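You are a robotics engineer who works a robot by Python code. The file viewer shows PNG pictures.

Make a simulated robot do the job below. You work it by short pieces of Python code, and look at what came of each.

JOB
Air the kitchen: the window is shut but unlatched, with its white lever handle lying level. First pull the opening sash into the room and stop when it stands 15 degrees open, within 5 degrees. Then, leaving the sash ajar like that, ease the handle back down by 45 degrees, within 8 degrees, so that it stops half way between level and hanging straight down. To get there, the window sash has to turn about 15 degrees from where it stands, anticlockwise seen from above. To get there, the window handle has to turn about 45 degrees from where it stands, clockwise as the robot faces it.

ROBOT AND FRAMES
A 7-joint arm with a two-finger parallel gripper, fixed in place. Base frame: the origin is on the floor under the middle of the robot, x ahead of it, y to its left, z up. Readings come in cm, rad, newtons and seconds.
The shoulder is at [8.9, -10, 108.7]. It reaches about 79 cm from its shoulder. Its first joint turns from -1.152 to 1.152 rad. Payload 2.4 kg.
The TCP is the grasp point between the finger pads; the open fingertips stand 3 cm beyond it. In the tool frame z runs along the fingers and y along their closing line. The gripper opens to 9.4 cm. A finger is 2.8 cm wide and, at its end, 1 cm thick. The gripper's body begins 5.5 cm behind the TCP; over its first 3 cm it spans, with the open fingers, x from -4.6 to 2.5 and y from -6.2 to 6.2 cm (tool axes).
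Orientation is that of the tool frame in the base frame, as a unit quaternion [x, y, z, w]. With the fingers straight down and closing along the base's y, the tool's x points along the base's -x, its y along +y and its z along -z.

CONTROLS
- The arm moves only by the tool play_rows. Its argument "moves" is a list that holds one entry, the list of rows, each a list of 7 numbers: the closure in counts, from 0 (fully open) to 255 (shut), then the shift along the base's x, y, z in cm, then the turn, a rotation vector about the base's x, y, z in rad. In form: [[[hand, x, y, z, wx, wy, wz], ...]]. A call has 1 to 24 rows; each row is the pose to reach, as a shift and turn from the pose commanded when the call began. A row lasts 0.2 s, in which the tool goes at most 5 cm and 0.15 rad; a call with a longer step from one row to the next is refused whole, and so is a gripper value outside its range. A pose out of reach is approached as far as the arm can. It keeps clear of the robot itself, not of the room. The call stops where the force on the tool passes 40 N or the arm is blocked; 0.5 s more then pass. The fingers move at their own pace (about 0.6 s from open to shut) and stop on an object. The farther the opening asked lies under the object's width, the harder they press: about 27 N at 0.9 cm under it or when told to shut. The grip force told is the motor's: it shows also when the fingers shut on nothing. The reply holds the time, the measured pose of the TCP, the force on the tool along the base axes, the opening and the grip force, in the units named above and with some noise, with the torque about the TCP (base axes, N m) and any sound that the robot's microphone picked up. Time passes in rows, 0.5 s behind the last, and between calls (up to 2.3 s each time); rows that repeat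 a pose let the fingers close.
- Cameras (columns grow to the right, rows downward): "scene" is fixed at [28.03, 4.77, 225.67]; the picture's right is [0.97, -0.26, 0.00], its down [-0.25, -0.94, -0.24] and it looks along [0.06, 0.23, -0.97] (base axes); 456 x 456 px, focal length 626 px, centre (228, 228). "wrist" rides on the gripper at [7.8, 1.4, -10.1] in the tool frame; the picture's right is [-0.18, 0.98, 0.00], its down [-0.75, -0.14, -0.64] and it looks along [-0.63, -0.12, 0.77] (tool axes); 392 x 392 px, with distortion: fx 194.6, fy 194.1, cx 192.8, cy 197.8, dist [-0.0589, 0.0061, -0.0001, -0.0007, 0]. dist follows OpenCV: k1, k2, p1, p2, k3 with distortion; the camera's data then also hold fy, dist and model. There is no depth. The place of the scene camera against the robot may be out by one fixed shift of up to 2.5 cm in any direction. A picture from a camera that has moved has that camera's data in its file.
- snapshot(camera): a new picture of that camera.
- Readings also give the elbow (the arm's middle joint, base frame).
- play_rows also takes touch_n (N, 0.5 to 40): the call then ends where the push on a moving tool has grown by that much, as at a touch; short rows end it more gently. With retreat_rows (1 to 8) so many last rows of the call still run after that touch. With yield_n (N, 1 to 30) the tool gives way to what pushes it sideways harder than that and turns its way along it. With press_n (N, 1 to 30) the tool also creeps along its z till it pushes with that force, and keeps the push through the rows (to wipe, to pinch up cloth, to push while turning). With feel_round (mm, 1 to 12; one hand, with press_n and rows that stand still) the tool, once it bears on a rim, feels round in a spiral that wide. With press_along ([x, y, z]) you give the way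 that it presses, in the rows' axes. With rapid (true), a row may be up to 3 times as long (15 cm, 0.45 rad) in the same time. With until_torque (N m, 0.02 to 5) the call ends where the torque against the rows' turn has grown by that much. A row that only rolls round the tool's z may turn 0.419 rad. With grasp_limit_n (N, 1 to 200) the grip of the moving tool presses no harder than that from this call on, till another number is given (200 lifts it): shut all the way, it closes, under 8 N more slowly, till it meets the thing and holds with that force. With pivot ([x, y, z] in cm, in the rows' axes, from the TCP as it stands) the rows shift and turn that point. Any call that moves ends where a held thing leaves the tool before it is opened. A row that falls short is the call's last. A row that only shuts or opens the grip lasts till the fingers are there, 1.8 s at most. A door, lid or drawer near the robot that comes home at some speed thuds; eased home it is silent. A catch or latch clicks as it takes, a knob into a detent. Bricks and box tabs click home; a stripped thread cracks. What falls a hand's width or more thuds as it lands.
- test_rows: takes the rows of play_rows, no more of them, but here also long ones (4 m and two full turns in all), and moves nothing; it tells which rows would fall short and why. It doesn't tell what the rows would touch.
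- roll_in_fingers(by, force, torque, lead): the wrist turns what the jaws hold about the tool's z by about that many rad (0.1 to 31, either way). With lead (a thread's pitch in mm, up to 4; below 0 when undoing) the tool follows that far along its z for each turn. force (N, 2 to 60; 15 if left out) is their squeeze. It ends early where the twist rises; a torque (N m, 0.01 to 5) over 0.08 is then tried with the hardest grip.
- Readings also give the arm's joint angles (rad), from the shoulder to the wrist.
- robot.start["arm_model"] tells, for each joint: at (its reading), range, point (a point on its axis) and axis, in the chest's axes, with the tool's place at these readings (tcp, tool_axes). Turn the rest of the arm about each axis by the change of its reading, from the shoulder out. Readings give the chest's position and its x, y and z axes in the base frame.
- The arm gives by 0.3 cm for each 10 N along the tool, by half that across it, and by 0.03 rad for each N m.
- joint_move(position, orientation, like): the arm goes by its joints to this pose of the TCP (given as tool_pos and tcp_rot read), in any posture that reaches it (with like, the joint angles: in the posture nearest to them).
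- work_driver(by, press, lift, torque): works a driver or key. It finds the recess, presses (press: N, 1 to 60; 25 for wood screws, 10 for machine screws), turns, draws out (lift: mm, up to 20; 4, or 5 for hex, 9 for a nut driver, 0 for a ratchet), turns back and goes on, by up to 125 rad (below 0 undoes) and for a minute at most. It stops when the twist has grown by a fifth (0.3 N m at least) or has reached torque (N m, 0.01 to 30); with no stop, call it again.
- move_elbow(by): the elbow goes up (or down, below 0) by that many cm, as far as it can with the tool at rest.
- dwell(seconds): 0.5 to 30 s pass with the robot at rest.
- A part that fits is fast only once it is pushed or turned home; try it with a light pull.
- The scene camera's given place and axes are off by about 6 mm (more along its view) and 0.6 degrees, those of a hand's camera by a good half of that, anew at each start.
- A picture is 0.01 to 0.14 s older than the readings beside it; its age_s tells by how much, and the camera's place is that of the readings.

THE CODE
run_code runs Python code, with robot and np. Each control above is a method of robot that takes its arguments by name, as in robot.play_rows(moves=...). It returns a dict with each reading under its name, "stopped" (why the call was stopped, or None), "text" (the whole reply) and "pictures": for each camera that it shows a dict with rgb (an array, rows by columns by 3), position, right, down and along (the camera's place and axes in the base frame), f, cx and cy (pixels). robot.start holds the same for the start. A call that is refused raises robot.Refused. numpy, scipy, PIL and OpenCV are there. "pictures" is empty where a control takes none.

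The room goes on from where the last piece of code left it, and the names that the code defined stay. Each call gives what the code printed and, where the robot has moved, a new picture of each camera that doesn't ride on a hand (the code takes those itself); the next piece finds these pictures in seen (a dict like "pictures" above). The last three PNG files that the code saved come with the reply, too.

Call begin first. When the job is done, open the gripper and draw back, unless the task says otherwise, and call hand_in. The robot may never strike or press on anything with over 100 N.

Request:
begin()

```text
The code runs in /workdir/runs/start0.
time_s: 0.0
tool_pos: [32.0, -8.25, 128.5]
tcp_rot: [0.001, 1.0, 0.0, 0.0]
wrist_force: [-0.5, -0.2, -0.2]
torque: [-0.02, 0.01, -0.02]
width: 9.38
grasp_force: 0.2
joint angles: [0.848, -0.929, -0.187, 1.587, 0.0, 1.742, 0.08]
elbow: [6.06, -10.27, 141.4]
chest position: [0.05, 0.06, 111.96]
chest axes: [[1.0, 0.0, 0.0], [0.0, 1.0, 0.0], [0.0, 0.0, 1.0]]
at 0 s; pictures: scene
```

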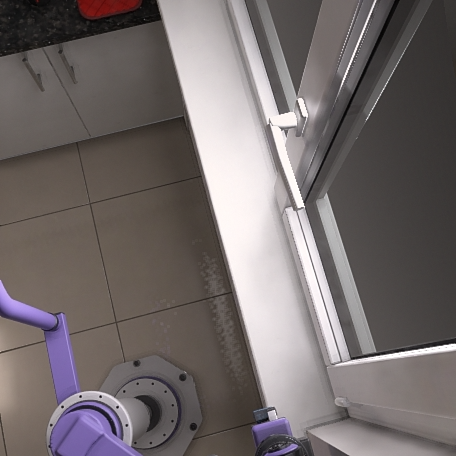

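```python
import numpy as np
from PIL import Image
s=robot.start
for k,v in s.items():
    if k!='pictures': print(k,v)
for k,v in s['pictures'].items(): print(k,{a:b for a,b in v.items() if a!='rgb'})
Image.fromarray(s['pictures']['scene']['rgb']).resize((1368,1368),Image.LANCZOS).save('s.png')
w=robot.snapshot(camera='wrist')
print(w.keys())
for k,v in w['pictures'].items(): print(k,{a:b for a,b in v.items() if a!='rgb'})
Image.fromarray(w['pictures']['wrist']['rgb']).resize((784,784),Image.LANCZOS).save('w.png')
```

```text
stopped None
text time_s: 0.0
tool_pos: [32.0, -8.25, 128.5]
tcp_rot: [0.001, 1.0, 0.0, 0.0]
wrist_force: [-0.5, -0.2, -0.2]
torque: [-0.02, 0.01, -0.02]
width: 9.38
grasp_force: 0.2
joint angles: [0.848, -0.929, -0.187, 1.587, 0.0, 1.742, 0.08]
elbow: [6.06, -10.27, 141.4]
chest position: [0.05, 0.06, 111.96]
chest axes: [[1.0, 0.0, 0.0], [0.0, 1.0, 0.0], [0.0, 0.0, 1.0]]
time_s 0.0
tool_pos [32.0, -8.25, 128.5]
tcp_rot [0.001, 1.0, 0.0, 0.0]
wrist_force [-0.5, -0.2, -0.2]
torque [-0.02, 0.01, -0.02]
width 9.38
grasp_force 0.2
joint angles [0.848, -0.929, -0.187, 1.587, 0.0, 1.742, 0.08]
elbow [6.06, -10.27, 141.4]
chest position [0.05, 0.06, 111.96]
chest axes [[1.0, 0.0, 0.0], [0.0, 1.0, 0.0], [0.0, 0.0, 1.0]]
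arm_model {'at': [0.84771, -0.92782, -0.18727, 1.58668, 0.0, 1.74219, 0.07994], 'range': [[-1.11701, 1.11701], [-2.25147, 2.25147], [-1.46608, 2.05949], [0.03491, 2.56563], [-2.86234, 2.86234], [-2.00713, 2.00713], [-3.00197, 3.00197]], 'point': [[0.0, 0.0, -11.3], [8.87, -10.05, -3.3], [8.87, -10.05, 0.0], [6.06, -10.27, 29.1], [14.06, -9.63, 33.18], [32.01, -8.19, 36.3], [32.01, -8.19, 30.0]], 'axis': [[0.0, 0.0, -1.0], [0.0, 0.0, -1.0], [-0.08, 0.9968, 0.0], [-0.08, 0.9968, 0.0], [0.9822, 0.0788, 0.1705], [-0.08, 0.9968, -0.0001], [-0.0001, -0.0001, -1.0]], 'slides': [False, False, False, False, False, False, False], 'tcp': [32.01, -8.19, 16.5], 'tool_axes': [[-1.0, -0.0001, 0.0001], [-0.0001, 1.0, -0.0001], [-0.0001, -0.0001, -1.0]]}
scene {'position': array([ 28.03,   4.77, 225.67]), 'right': array([ 0.9665, -0.2567,  0.    ]), 'down': array([-0.2493, -0.9386, -0.2386]), 'along': array([ 0.0613,  0.2306, -0.9711]), 'f': 626.4, 'cx': 228.0, 'cy': 228.0, 'age_s': 0.101}
wrist {'position': array([ 24.28,  -6.55, 138.69]), 'right': array([1.841e-01, 9.829e-01, 8.000e-04]), 'down': array([ 0.7534, -0.1417,  0.6423]), 'along': array([ 0.6314, -0.1176, -0.7665]), 'f': 194.6, 'cx': 192.8, 'cy': 197.8, 'fy': 194.1, 'dist': array([-0.0589,  0.0061, -0.0001, -0.0007,  0.    ]), 'model': 'radial', 'age_s': 0.031}
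dict_keys(['stopped', 'text', 'taken', 'pictures'])
wrist {'position': array([ 24.28,  -6.55, 138.69]), 'right': array([1.841e-01, 9.829e-01, 8.000e-04]), 'down': array([ 0.7534, -0.1417,  0.6423]), 'along': array([ 0.6314, -0.1176, -0.7665]), 'f': 194.6, 'cx': 192.8, 'cy': 197.8, 'fy': 194.1, 'dist': array([-0.0589,  0.0061, -0.0001, -0.0007,  0.    ]), 'model': 'radial', 'age_s': 0.031}
at 0 s; pictures: s.png, w.png
```

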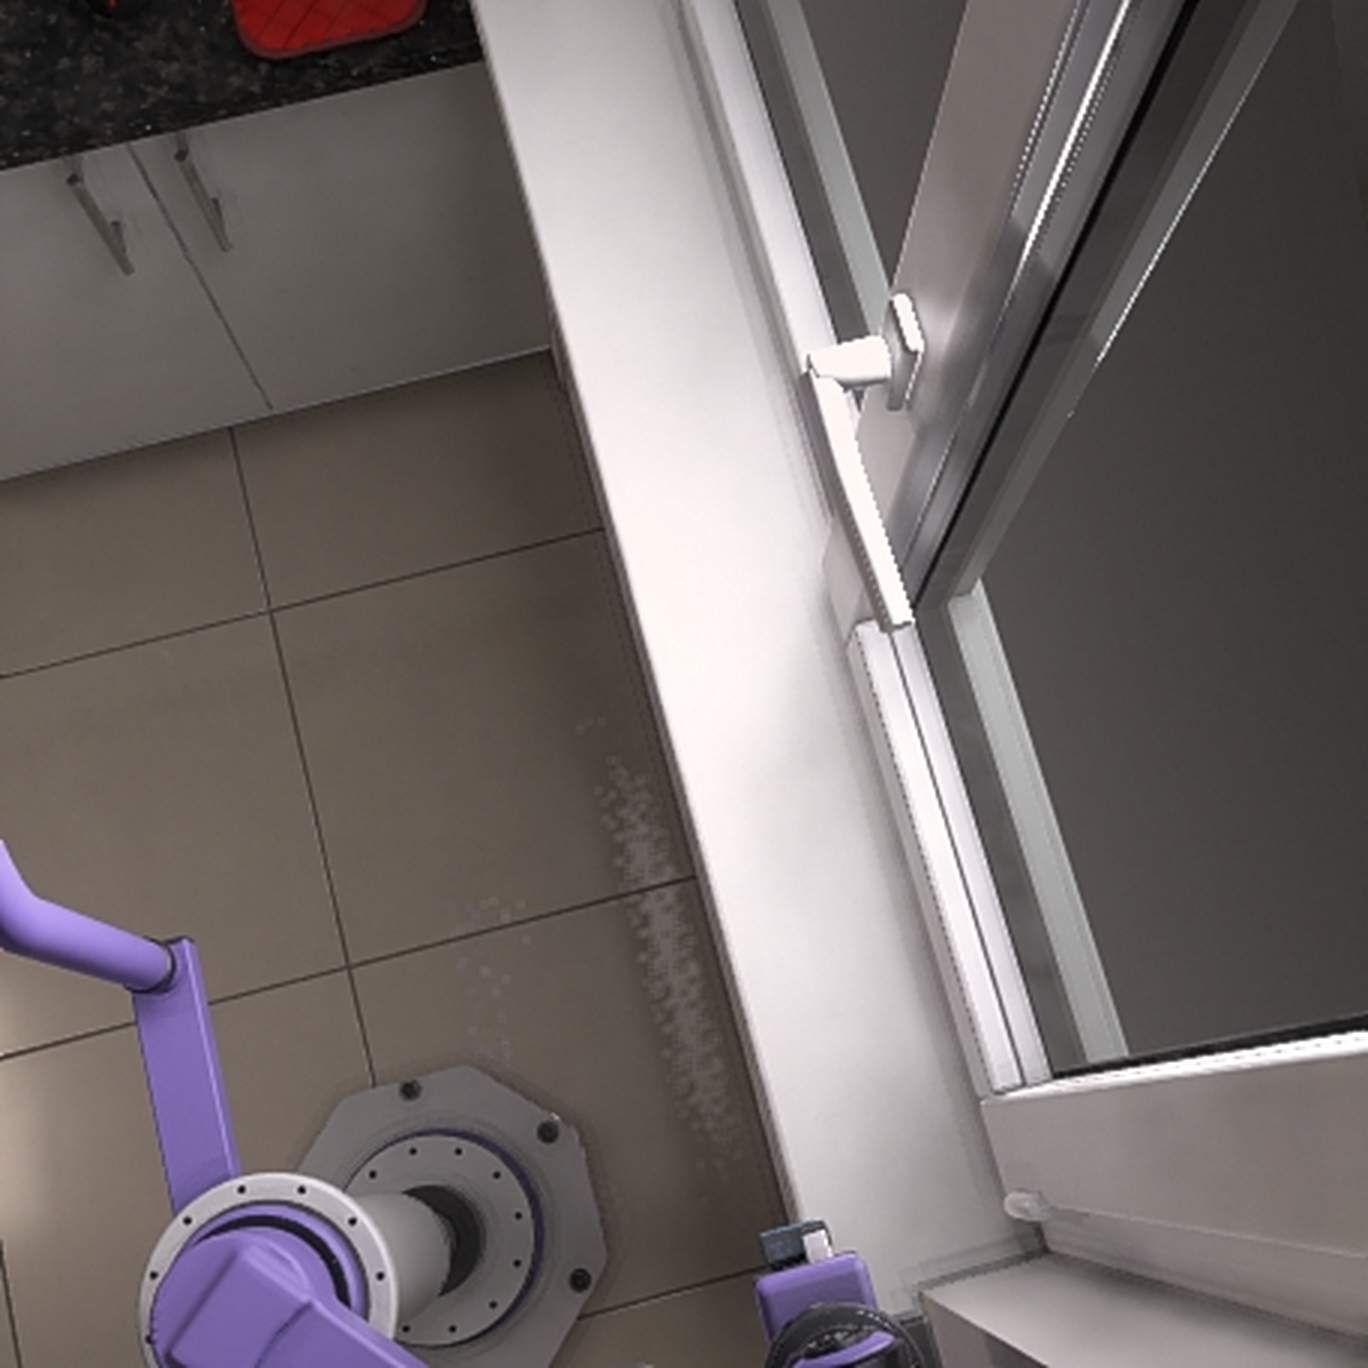

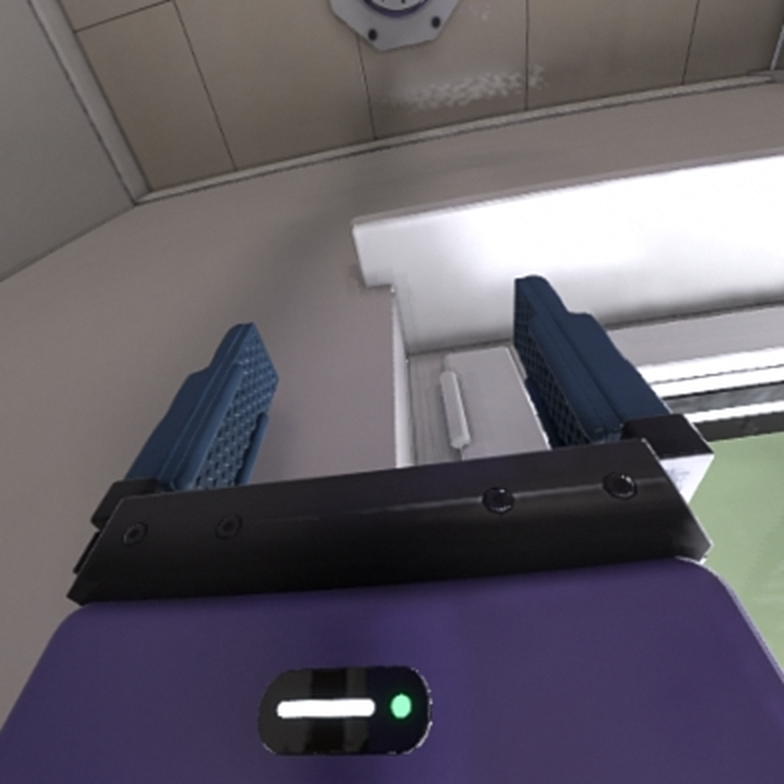

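```python
from scipy.spatial.transform import Rotation as Rot
import cv2
np.set_printoptions(precision=3,suppress=True)
last=robot.start
cmd_p=np.array(last['tool_pos'],float); cmd_R=Rot.from_quat(last['tcp_rot'])
def mkR(z,x):
    z=np.array(z,float);z/=np.linalg.norm(z);x=np.array(x,float);x-=z*(x@z);x/=np.linalg.norm(x)
    return Rot.from_matrix(np.c_[x,np.cross(z,x),z])
def rows_to(p,R,g,step=3.0,astep=0.12,p0=None,R0=None):
    p0=cmd_p if p0 is None else p0; R0=cmd_R if R0 is None else R0
    d=np.array(p,float)-p0; w=(R*R0.inv()).as_rotvec()
    n=int(max(1,np.ceil(np.linalg.norm(d)/step),np.ceil(np.linalg.norm(w)/astep)))
    return [[g]+[float(a) for a in d*i/n]+[float(a) for a in w*i/n] for i in range(1,n+1)]
def go(p,R,g=0,step=3.0,astep=0.12,**kw):
    global last,cmd_p,cmd_R
    rows=rows_to(p,R,g,step,astep)
    assert len(rows)<=24,len(rows)
    last=robot.play_rows(moves=[rows],**kw)
    print(last['text'])
    mp=np.array(last['tool_pos']); mR=Rot.from_quat(last['tcp_rot'])
    if last['stopped'] or np.linalg.norm(mp-np.array(p))>0.7:
        cmd_p=mp;cmd_R=mR; print('!! short',last['stopped'])
    else: cmd_p=np.array(p,float);cmd_R=R
    return last
def test(p,R,g=0):
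    r=robot.test_rows(moves=[rows_to(p,R,g)]); print(r['text'])
def ray(c,u,v):
    if 'dist' in c:
        K=np.array([[c['f'],0,c['cx']],[0,c['fy'],c['cy']],[0,0,1]])
        a,b=cv2.undistortPoints(np.array([[[u,v]]],float),K,np.array(c['dist'],float))[0,0]
    else: a,b=(u-c['cx'])/c['f'],(v-c['cy'])/c['f']
    d=np.array(c['along'])+a*np.array(c['right'])+b*np.array(c['down'])
    return np.array(c['position'],float),d/np.linalg.norm(d)
def proj(c,P):
    P=np.atleast_2d(np.array(P,float))-c['position']
    Q=np.c_[P@c['right'],P@c['down'],P@c['along']]
    if 'dist' in c:
        K=np.array([[c['f'],0,c['cx']],[0,c['fy'],c['cy']],[0,0,1]])
        return cv2.projectPoints(Q,np.zeros(3),np.zeros(3),K,np.array(c['dist'],float))[0][:,0]
    return Q[:,:2]/Q[:,2:]*c['f']+[c['cx'],c['cy']]
def tri(obs):
    A=np.zeros((3,3));b=np.zeros(3);rs=[]
    for c,u,v in obs:
        o,d=ray(c,u,v);M=np.eye(3)-np.outer(d,d);A+=M;b+=M@o;rs.append((o,M))
    P=np.linalg.solve(A,b)
    return P,np.array([np.linalg.norm(M@(P-o)) for o,M in rs])
def onplane(c,u,v,ax,val):
    o,d=ray(c,u,v);return o+d*(val-o[ax])/d[ax]
pics={}
def snap(name,cam='wrist',k=3):
    c=robot.snapshot(camera=cam)['pictures'][cam];pics[name]=c
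    h,w=c['rgb'].shape[:2]
    Image.fromarray(c['rgb']).resize((w*k,h*k),Image.LANCZOS).save(name+'.png');return c
pics['s0']=robot.start['pictures']['scene']
R1=mkR([1,0,-0.3],[0,0,-1])
test([28,18,140],R1)
test([28,18,140],mkR([1,0,0],[0,-1,0]))
test([28,18,140],mkR([1,0,0],[0,1,0]))
```

```text
every row is in reach
every row is in reach
every row is in reach
at 0 s; pictures: scene
```

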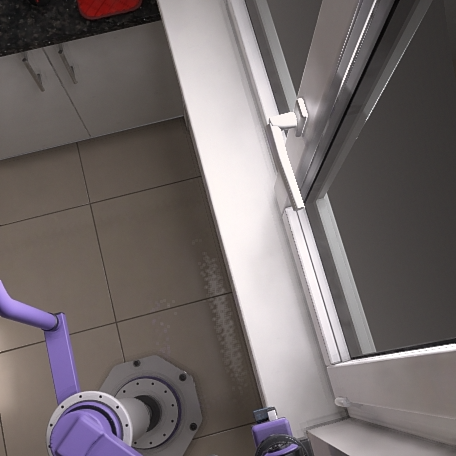

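```python
go([29,12,134],mkR([0.5,0,-1],[-1,0,0]))
go([30,20,138],mkR([1,0,-0.5],[0,0,-1]))
c=snap('w1')
```

```text
time_s: 2.1
tool_pos: [28.99, 11.93, 134.0]
tcp_rot: [0.0, 0.973, -0.003, 0.23]
wrist_force: [-0.6, -0.1, -1.0]
torque: [0.0, 0.01, -0.02]
width: 9.38
grasp_force: 0.1
joint angles: [0.093, -1.196, -0.41, 1.62, -0.419, 1.702, 0.998]
elbow: [9.27, -9.43, 139.79]
joints allow a turn about the tool's z of: [2.793, -4.014]
chest position: [0.05, 0.06, 111.96]
chest axes: [[1.0, 0.0, 0.0], [0.0, 1.0, 0.0], [0.0, 0.0, 1.0]]
time_s: 3.9
tool_pos: [29.82, 20.14, 137.97]
tcp_rot: [-0.003, 0.85, 0.002, 0.526]
wrist_force: [0.0, -0.2, 0.5]
torque: [-0.02, 0.0, -0.02]
width: 9.38
grasp_force: 0.0
joint angles: [-0.199, -1.426, -0.394, 1.803, -1.121, 1.686, 1.447]
elbow: [13.6, -6.18, 140.04]
joints allow a turn about the tool's z of: [1.571, -4.363]
chest position: [0.05, 0.06, 111.96]
chest axes: [[1.0, 0.0, 0.0], [0.0, 1.0, 0.0], [0.0, 0.0, 1.0]]
at 4 s; pictures: scene, w1.png
```

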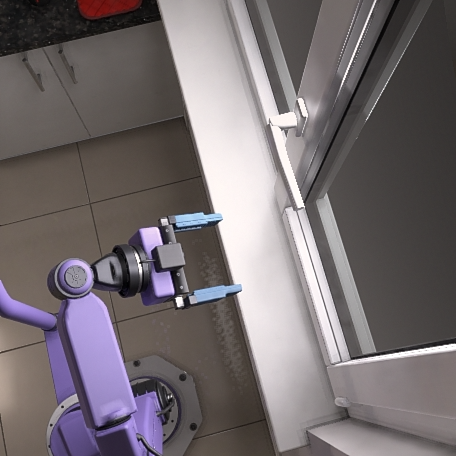

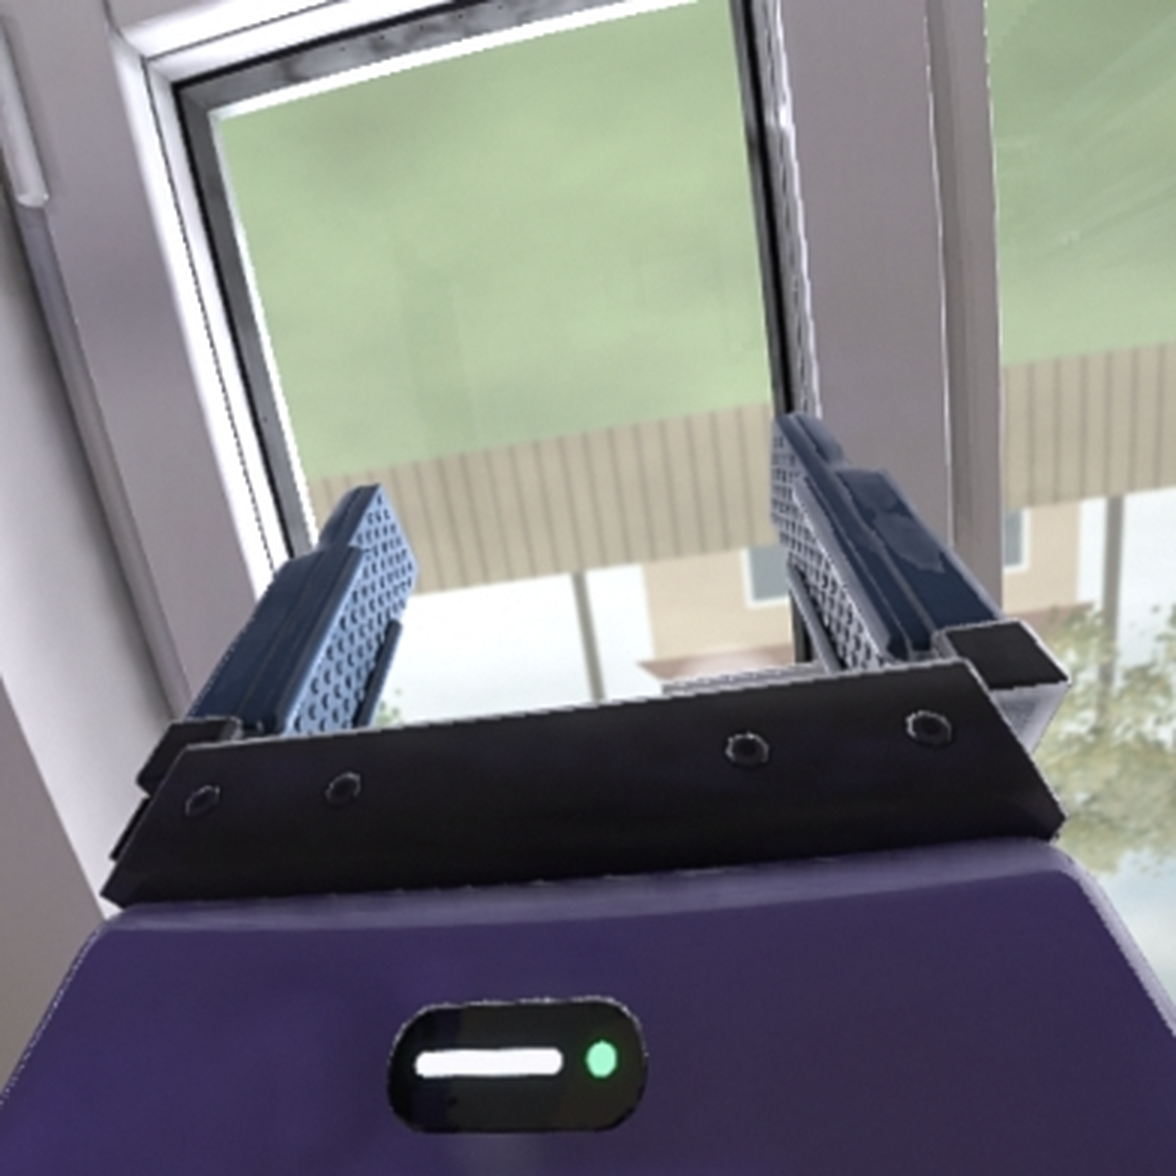

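```python
print(tri([(pics['w1'],664/3,690/3),(pics['s0'],300,208)]))
go([30,26,142],mkR([1,0,0],[0,0,-1]))
c=snap('w2')
```

```text
(array([ 42.814,  22.717, 146.99 ]), array([0.901, 0.901]))
time_s: 5.1
tool_pos: [30.0, 26.07, 142.12]
tcp_rot: [0.0, 0.707, -0.001, 0.708]
wrist_force: [-1.5, -0.4, -0.4]
torque: [-0.02, 0.03, 0.01]
width: 9.38
grasp_force: 0.0
joint angles: [-0.278, -1.414, -0.241, 1.869, -1.567, 1.695, 1.625]
elbow: [13.43, -0.85, 141.21]
joints allow a turn about the tool's z of: [1.396, -4.538]
chest position: [0.05, 0.06, 111.96]
chest axes: [[1.0, 0.0, 0.0], [0.0, 1.0, 0.0], [0.0, 0.0, 1.0]]
at 5 s; pictures: scene, w2.png
```

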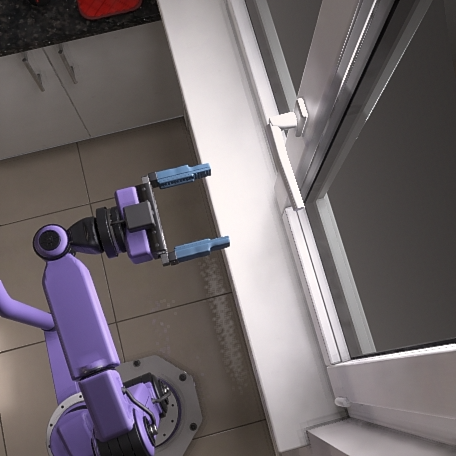

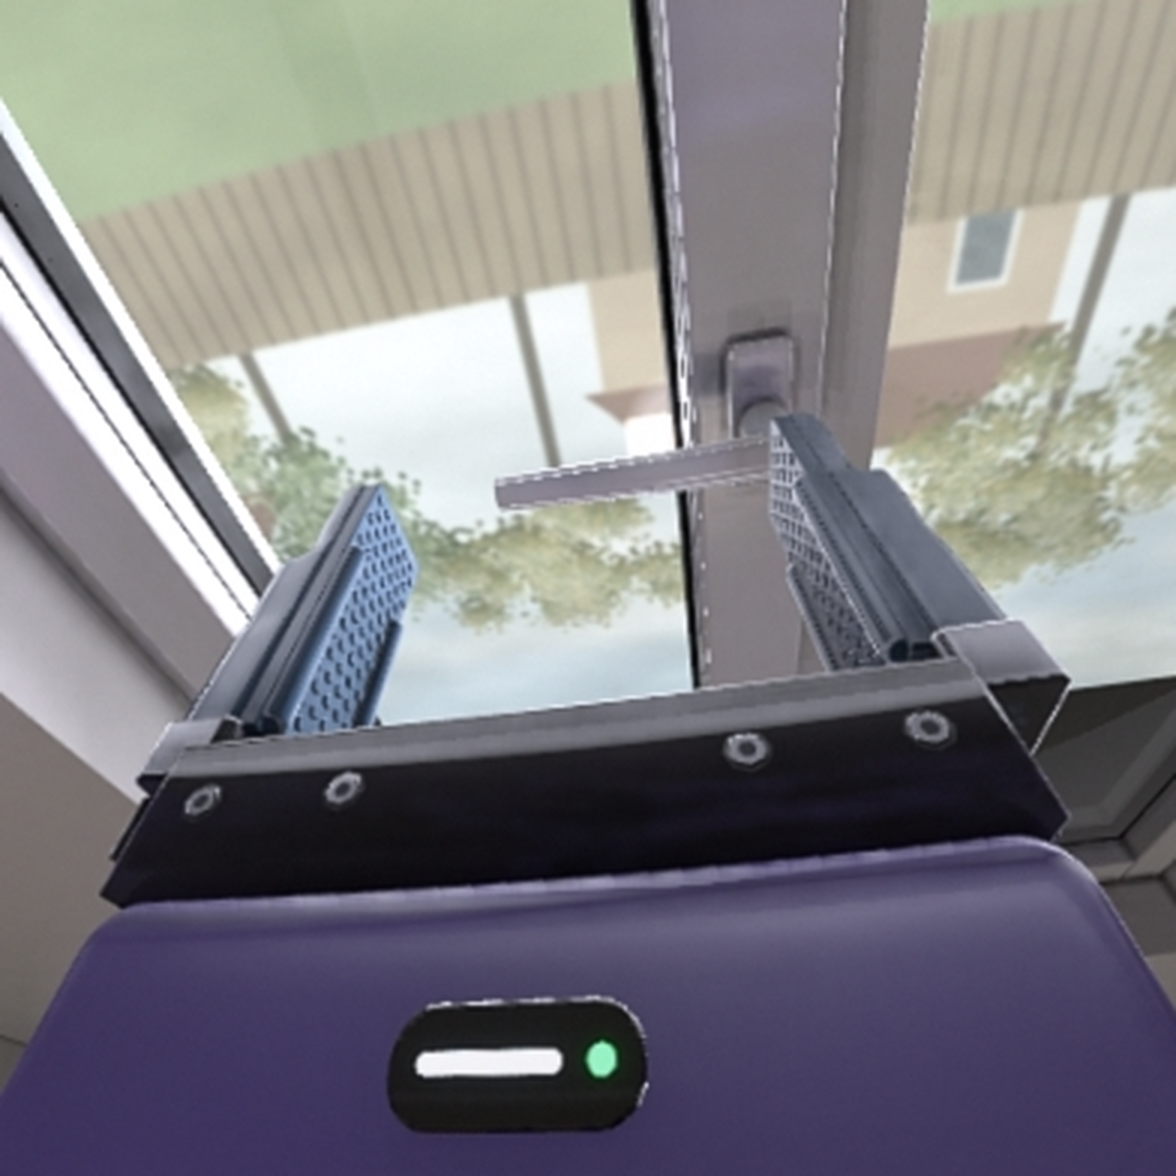

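```python
go([33,32,148],mkR([1,0,0],[0,0,-1]))
c=snap('w3')
Rg=mkR([1,0,0],[0,-1,0])
go([32,30,147],Rg)
c=snap('w4')
```

```text
time_s: 6.1
tool_pos: [32.91, 32.09, 147.87]
tcp_rot: [0.0, 0.707, -0.002, 0.707]
wrist_force: [1.0, -0.2, 0.4]
torque: [0.01, 0.0, 0.02]
width: 9.38
grasp_force: 0.1
joint angles: [-0.328, -1.225, -0.033, 1.447, -1.567, 1.557, 1.41]
elbow: [12.61, 5.85, 141.02]
joints allow a turn about the tool's z of: [1.571, -4.363]
chest position: [0.05, 0.06, 111.96]
chest axes: [[1.0, 0.0, 0.0], [0.0, 1.0, 0.0], [0.0, 0.0, 1.0]]
time_s: 9.4
tool_pos: [31.92, 30.12, 146.99]
tcp_rot: [0.502, -0.497, 0.501, -0.499]
wrist_force: [0.2, 0.6, -1.6]
torque: [0.01, -0.02, 0.0]
width: 9.38
grasp_force: 0.1
joint angles: [-0.342, -1.244, -0.12, 1.574, -1.574, 1.583, -0.124]
elbow: [12.66, 3.49, 141.34]
joints allow a turn about the tool's z of: [2.967, -2.793]
chest position: [0.05, 0.06, 111.96]
chest axes: [[1.0, 0.0, 0.0], [0.0, 1.0, 0.0], [0.0, 0.0, 1.0]]
at 9 s; pictures: scene, w3.png, w4.png
```

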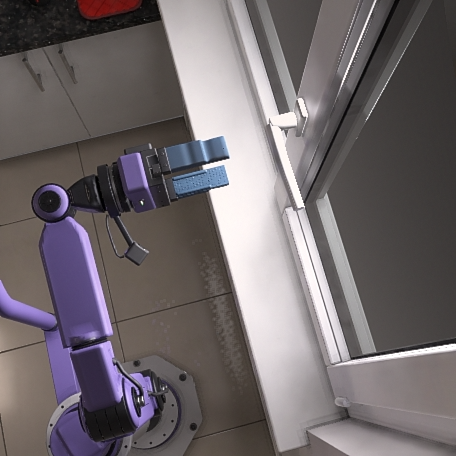

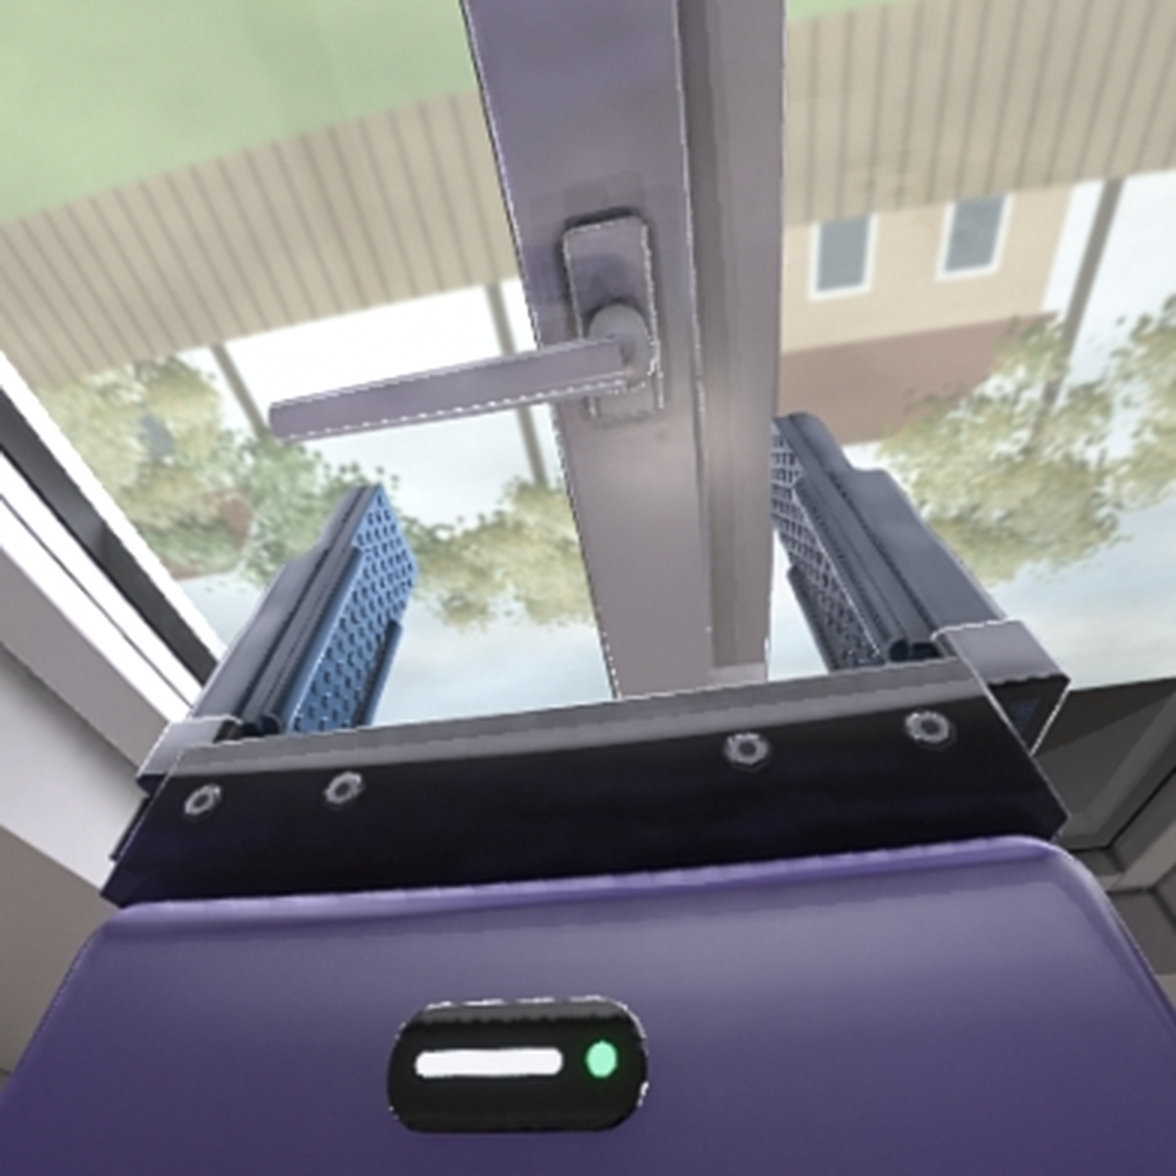

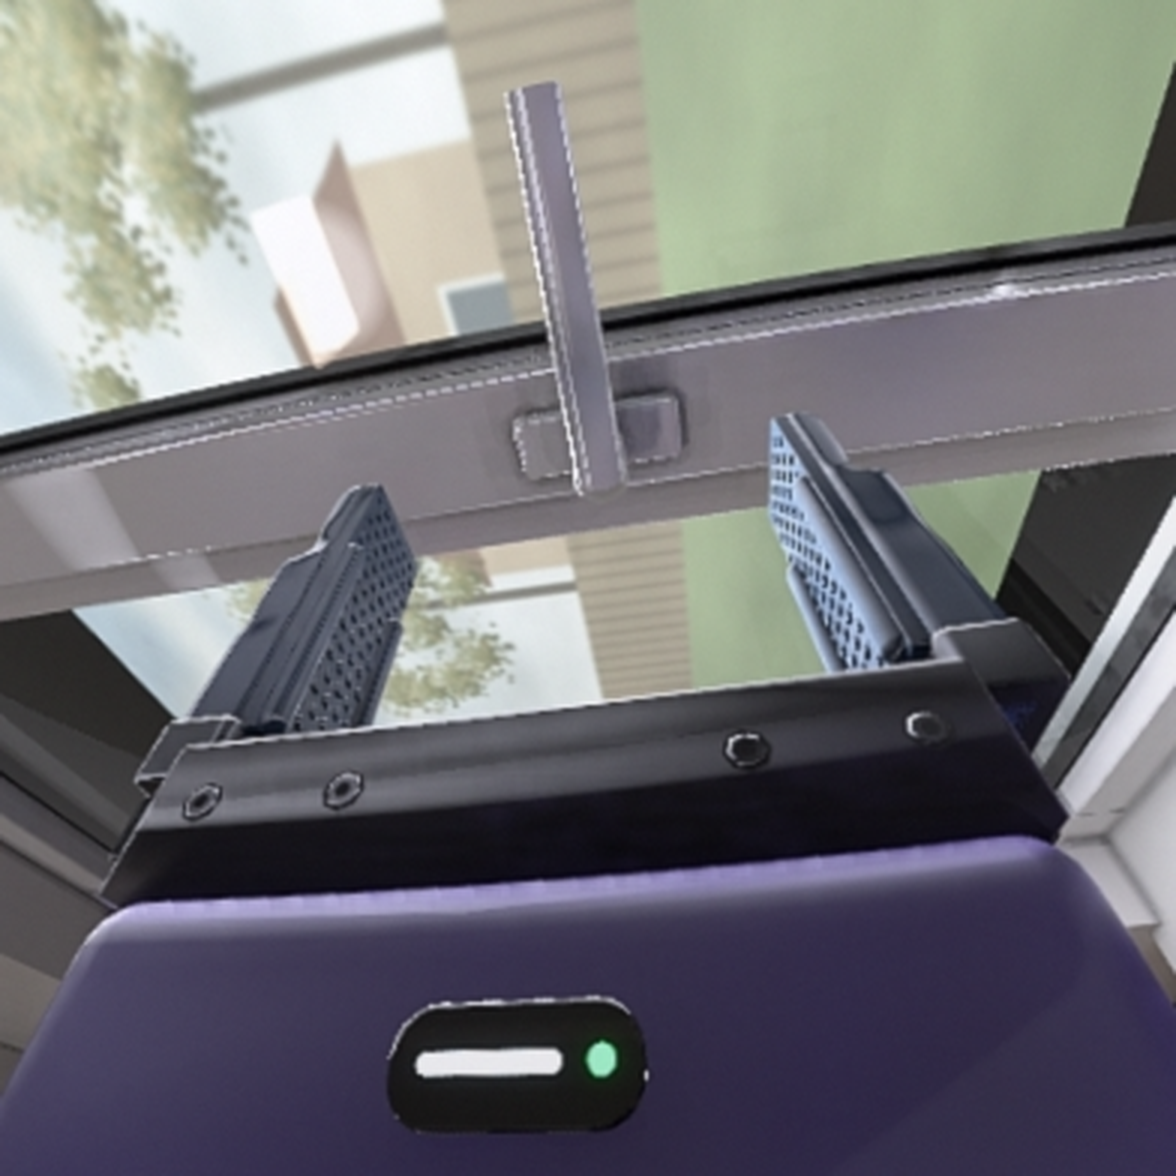

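```python
def U(name,u,v,k=3): return (pics[name],(u+.5)/k-.5,(v+.5)/k-.5)
print('tip',tri([U('w2',498,495),U('w3',272,424),U('w4',537,86)]))
print('hub end',tri([U('w3',625,361),U('w4',603,489)]))
print('plate bottom',tri([U('w2',760,339),U('w3',605,222),U('w4',680,426)]))
print('plate top',tri([U('w3',628,418),U('w4',520,447)]))
pics['w0']=robot.start['pictures']['wrist']
print('hinge top',tri([U('w0',460,443,2),U('w1',33,200)]))
print('hinge top',tri([U('w0',460,443,2),U('w1',33,200),U('s0',1030,1207)]))
print('tip scene',proj(pics['s0'],[42.8,23,147]))
def crop(name,box,k=8,out=None):
    im=Image.fromarray(pics[name]['rgb']).crop(box); im.resize((im.width*k,im.height*k),Image.BICUBIC).save(out or name+'c.png')
crop('s0',(250,80,330,230),8)
crop('w3',(80,60,240,160),8)
crop('w4',(150,15,250,180),7)
```

```text
tip (array([ 42.07 ,  21.469, 146.534]), array([0.2  , 0.127, 0.083]))
hub end (array([ 41.844,  33.847, 146.707]), array([0.061, 0.061]))
plate bottom (array([ 46.244,  33.87 , 143.17 ]), array([0.033, 0.033, 0.012]))
plate top (array([ 46.307,  33.655, 150.446]), array([0.064, 0.064]))
hinge top (array([ 46.058,  -5.087, 118.556]), array([0.264, 0.264]))
hinge top (array([ 45.444,  -4.231, 118.978]), array([0.909, 0.405, 1.053]))
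tip scene [[301.745 212.459]]
at 9 s; pictures: s0c.png, w3c.png, w4c.png
```

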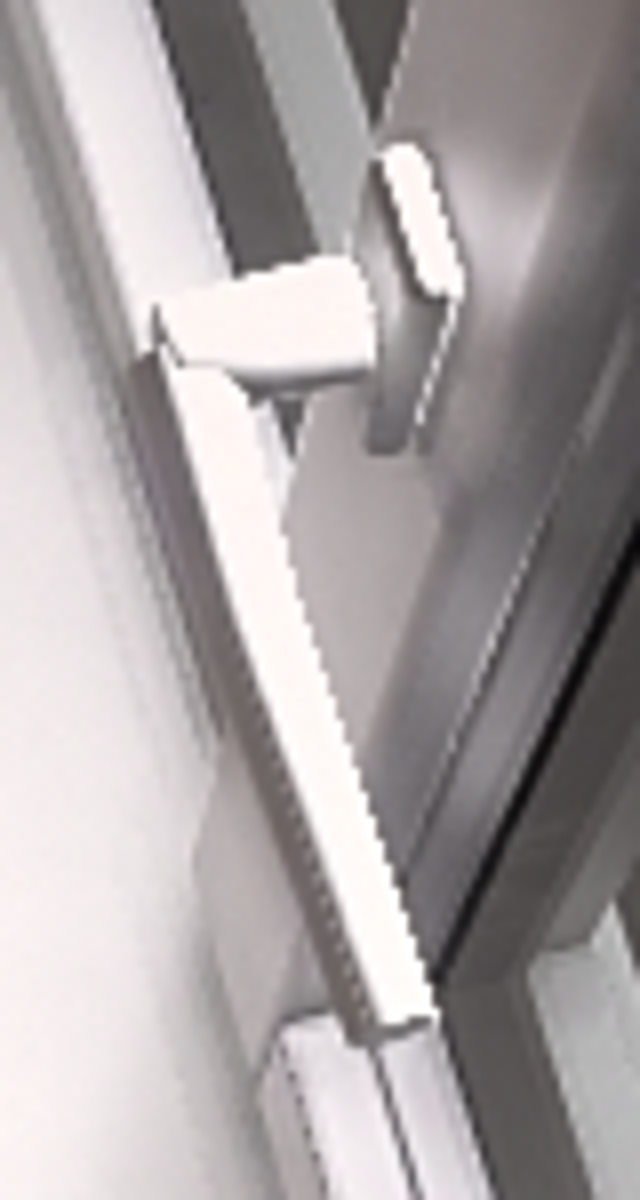

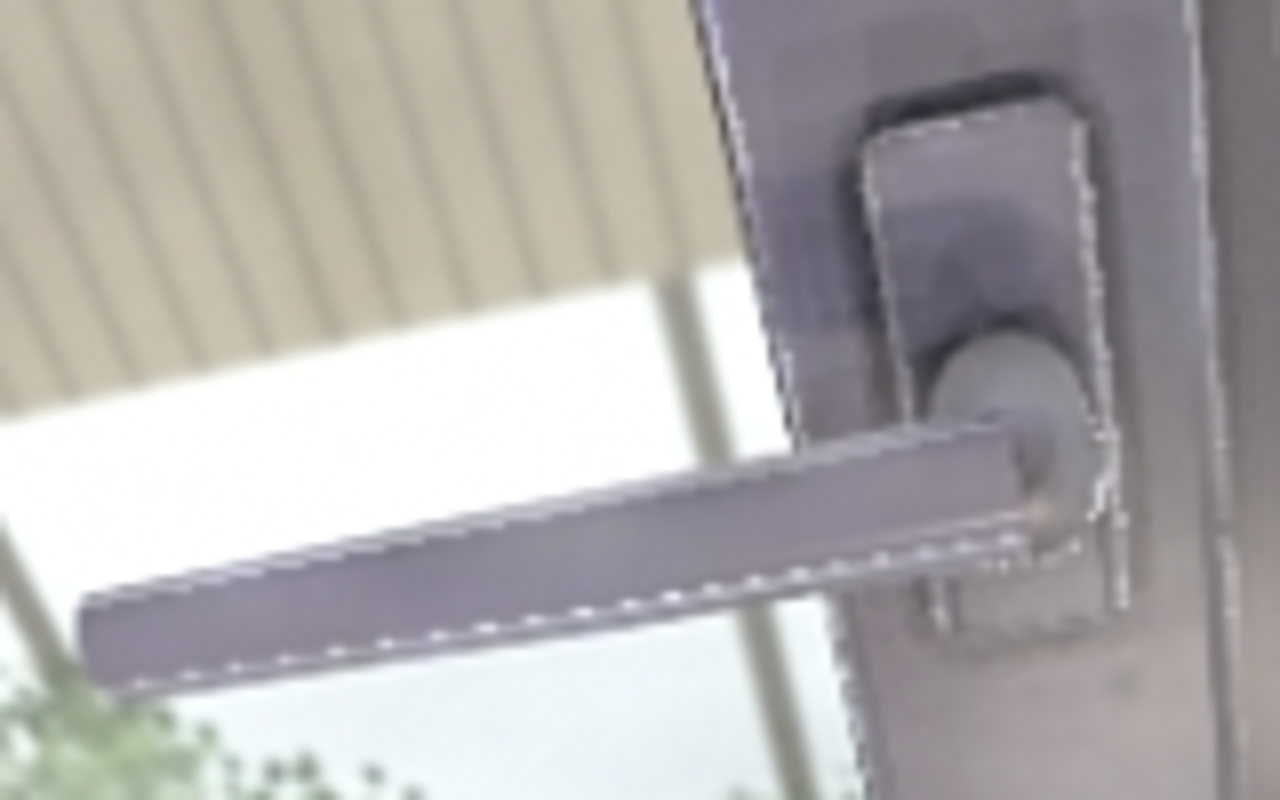

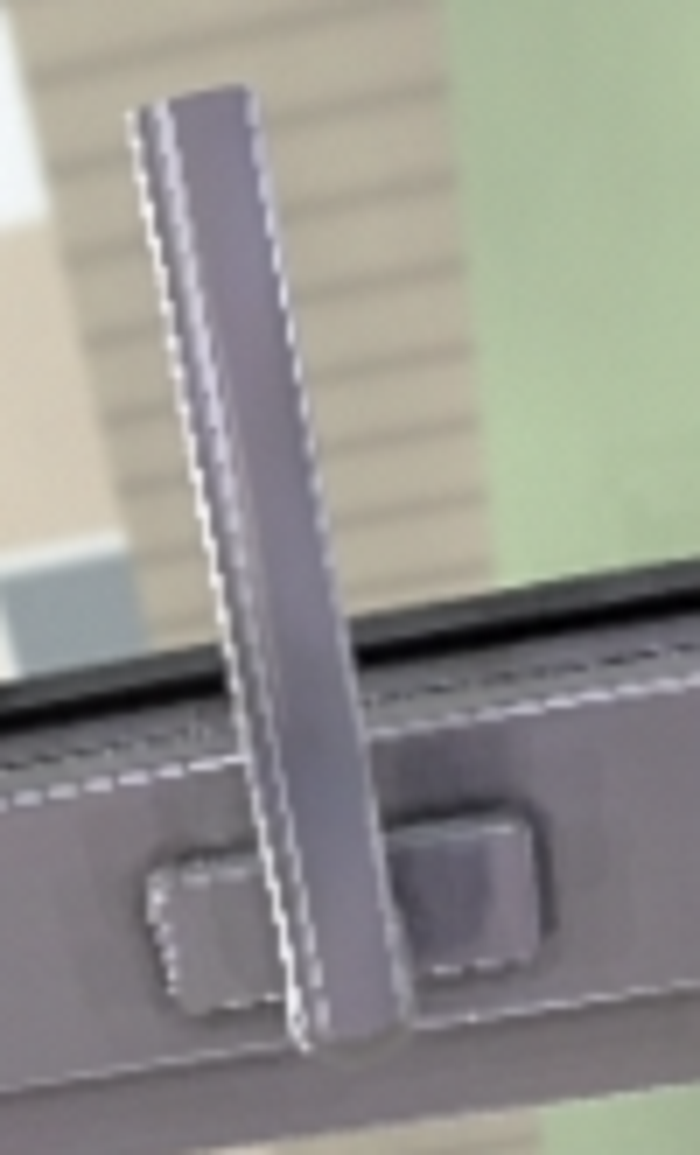

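```python
go([37.5,27.5,146.65],Rg,g=90,step=2)
c=snap('w5')
def overlay(name,pts,k=3,out=None):
    c=pics[name];h,w=c['rgb'].shape[:2]
    im=np.array(Image.fromarray(c['rgb']).resize((w*k,h*k),Image.LANCZOS))
    for u,v in proj(c,pts):
        cv2.circle(im,(int(round((u+.5)*k-.5)),int(round((v+.5)*k-.5))),3,(255,0,0),-1)
    Image.fromarray(im).save(out or name+'.png')
overlay('w5',[[42.07,21.47,146.55],[41.85,33.85,146.7],[46.25,33.8,143.17],[46.3,33.8,150.4],[41.9,27.5,146.65]])
```

```text
time_s: 10.6
tool_pos: [37.59, 27.59, 146.59]
tcp_rot: [0.502, -0.497, 0.501, -0.499]
wrist_force: [-0.6, 0.3, 0.1]
torque: [-0.01, -0.02, -0.03]
width: 6.12
grasp_force: 0.0
joint angles: [-0.215, -1.169, -0.14, 1.607, -1.552, 1.382, -0.112]
elbow: [12.87, 1.45, 140.99]
joints allow a turn about the tool's z of: [2.967, -2.793]
chest position: [0.05, 0.06, 111.96]
chest axes: [[1.0, 0.0, 0.0], [0.0, 1.0, 0.0], [0.0, 0.0, 1.0]]
at 11 s; pictures: scene, w5.png
```

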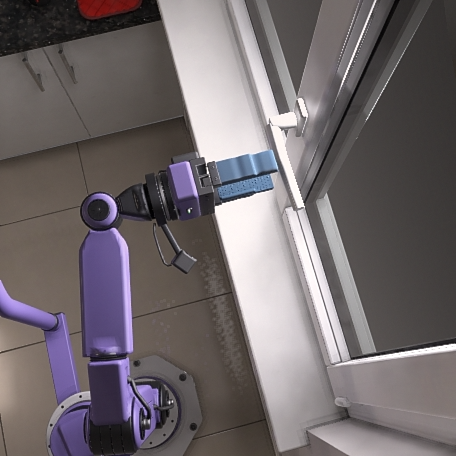

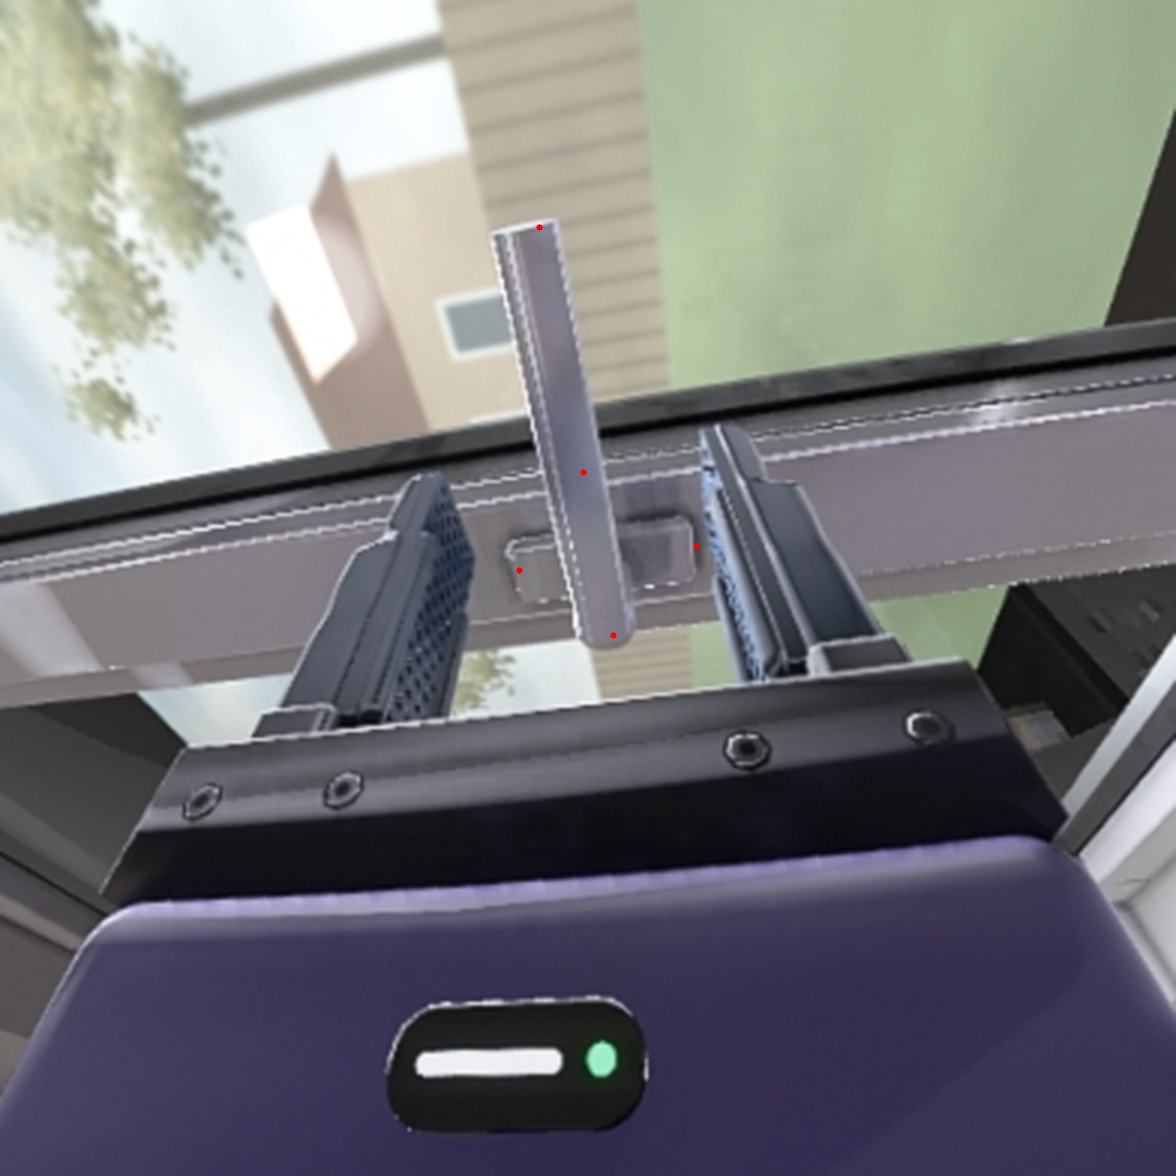

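```python
go([42.3,27.5,146.7],Rg,g=120,step=1,touch_n=6)
c=snap('w6')
```

```text
time_s: 12.8
tool_pos: [42.22, 27.51, 146.56]
tcp_rot: [0.503, -0.498, 0.5, -0.499]
wrist_force: [-0.8, 0.7, -0.9]
torque: [0.01, -0.03, 0.02]
width: 4.99
grasp_force: 0.0
joint angles: [-0.143, -1.08, -0.066, 1.534, -1.534, 1.222, -0.117]
elbow: [13.27, 2.53, 141.28]
joints allow a turn about the tool's z of: [3.142, -2.793]
chest position: [0.05, 0.06, 111.96]
chest axes: [[1.0, 0.0, 0.0], [0.0, 1.0, 0.0], [0.0, 0.0, 1.0]]
at 13 s; pictures: scene, w6.png
```

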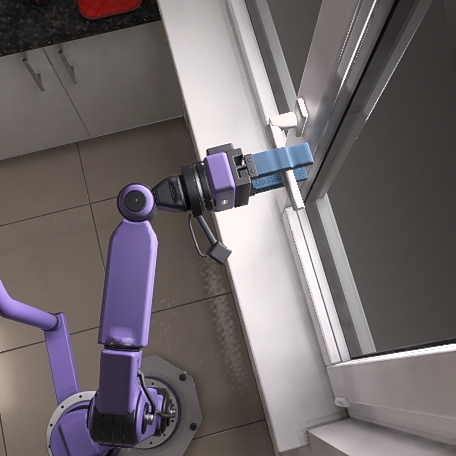

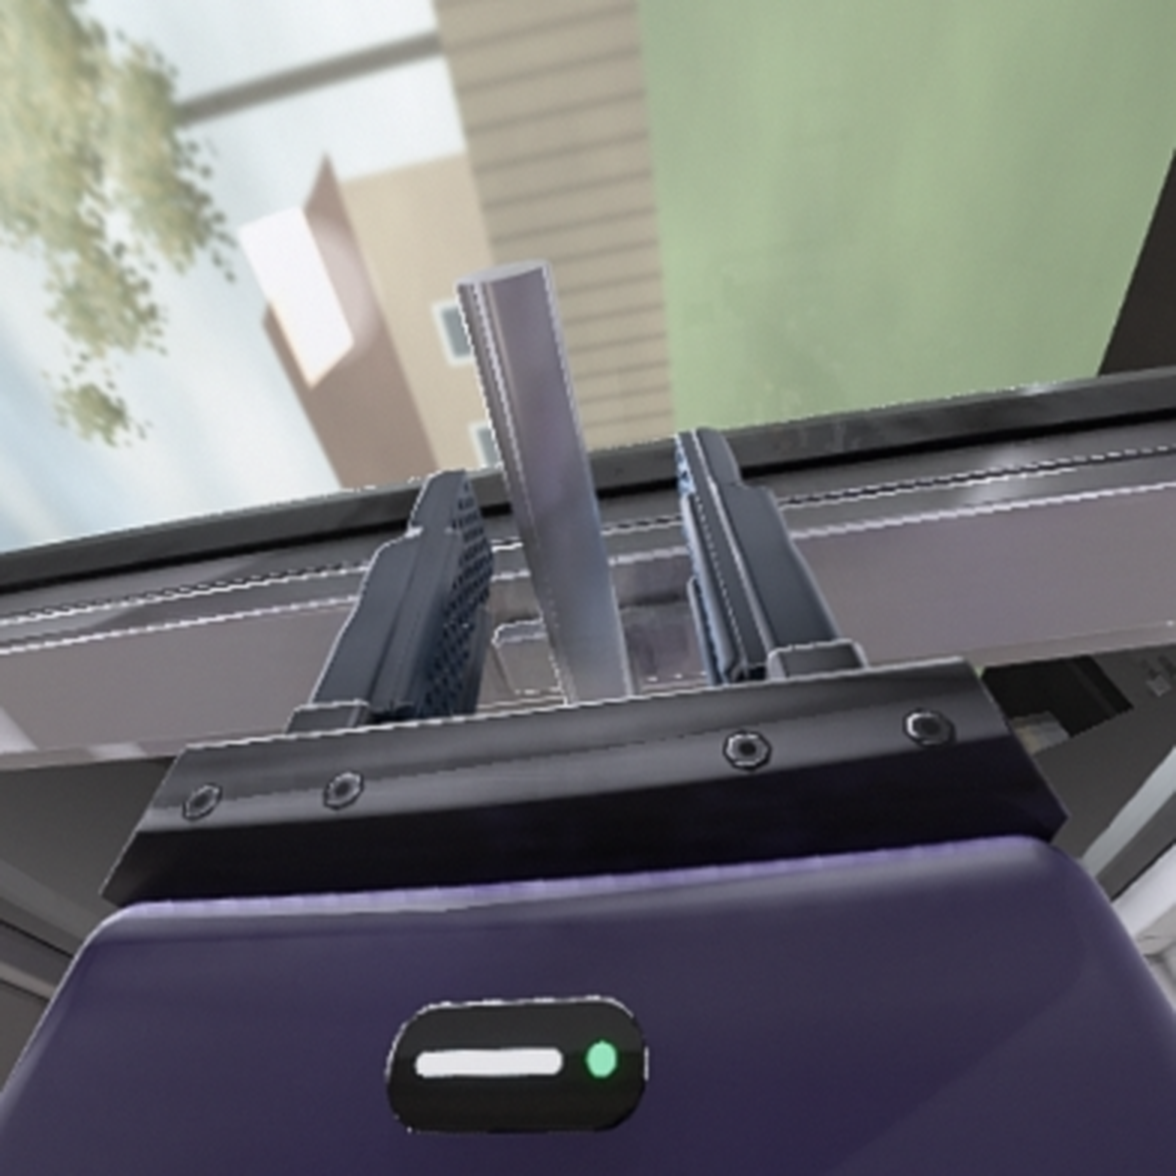

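```python
go([42.5,27.5,146.85],Rg,g=120)
last=robot.play_rows(moves=[[[255,0,0,0,0,0,0]]*4]);print(last['text'])
c=snap('w7')
```

```text
time_s: 13.3
tool_pos: [42.49, 27.36, 146.87]
tcp_rot: [0.503, -0.498, 0.5, -0.499]
wrist_force: [-0.5, 0.8, 0.3]
torque: [-0.02, 0.01, 0.0]
width: 4.99
grasp_force: 0.0
joint angles: [-0.141, -1.073, -0.063, 1.524, -1.531, 1.215, -0.124]
elbow: [13.27, 2.53, 141.28]
joints allow a turn about the tool's z of: [3.142, -2.793]
chest position: [0.05, 0.06, 111.96]
chest axes: [[1.0, 0.0, 0.0], [0.0, 1.0, 0.0], [0.0, 0.0, 1.0]]
time_s: 15.3
tool_pos: [42.52, 27.41, 146.82]
tcp_rot: [0.502, -0.497, 0.502, -0.499]
wrist_force: [0.4, 0.5, 0.8]
mean force: [-0.38, -0.5, 0.01]
torque: [0.02, 0.04, 0.03]
width: 2.13
grasp_force: 26.7
joint angles: [-0.143, -1.073, -0.061, 1.522, -1.529, 1.216, -0.124]
elbow: [13.55, 2.74, 141.38]
joints allow a turn about the tool's z of: [3.142, -2.793]
chest position: [0.05, 0.06, 111.96]
chest axes: [[1.0, 0.0, 0.0], [0.0, 1.0, 0.0], [0.0, 0.0, 1.0]]
at 15 s; pictures: scene, w7.png
```

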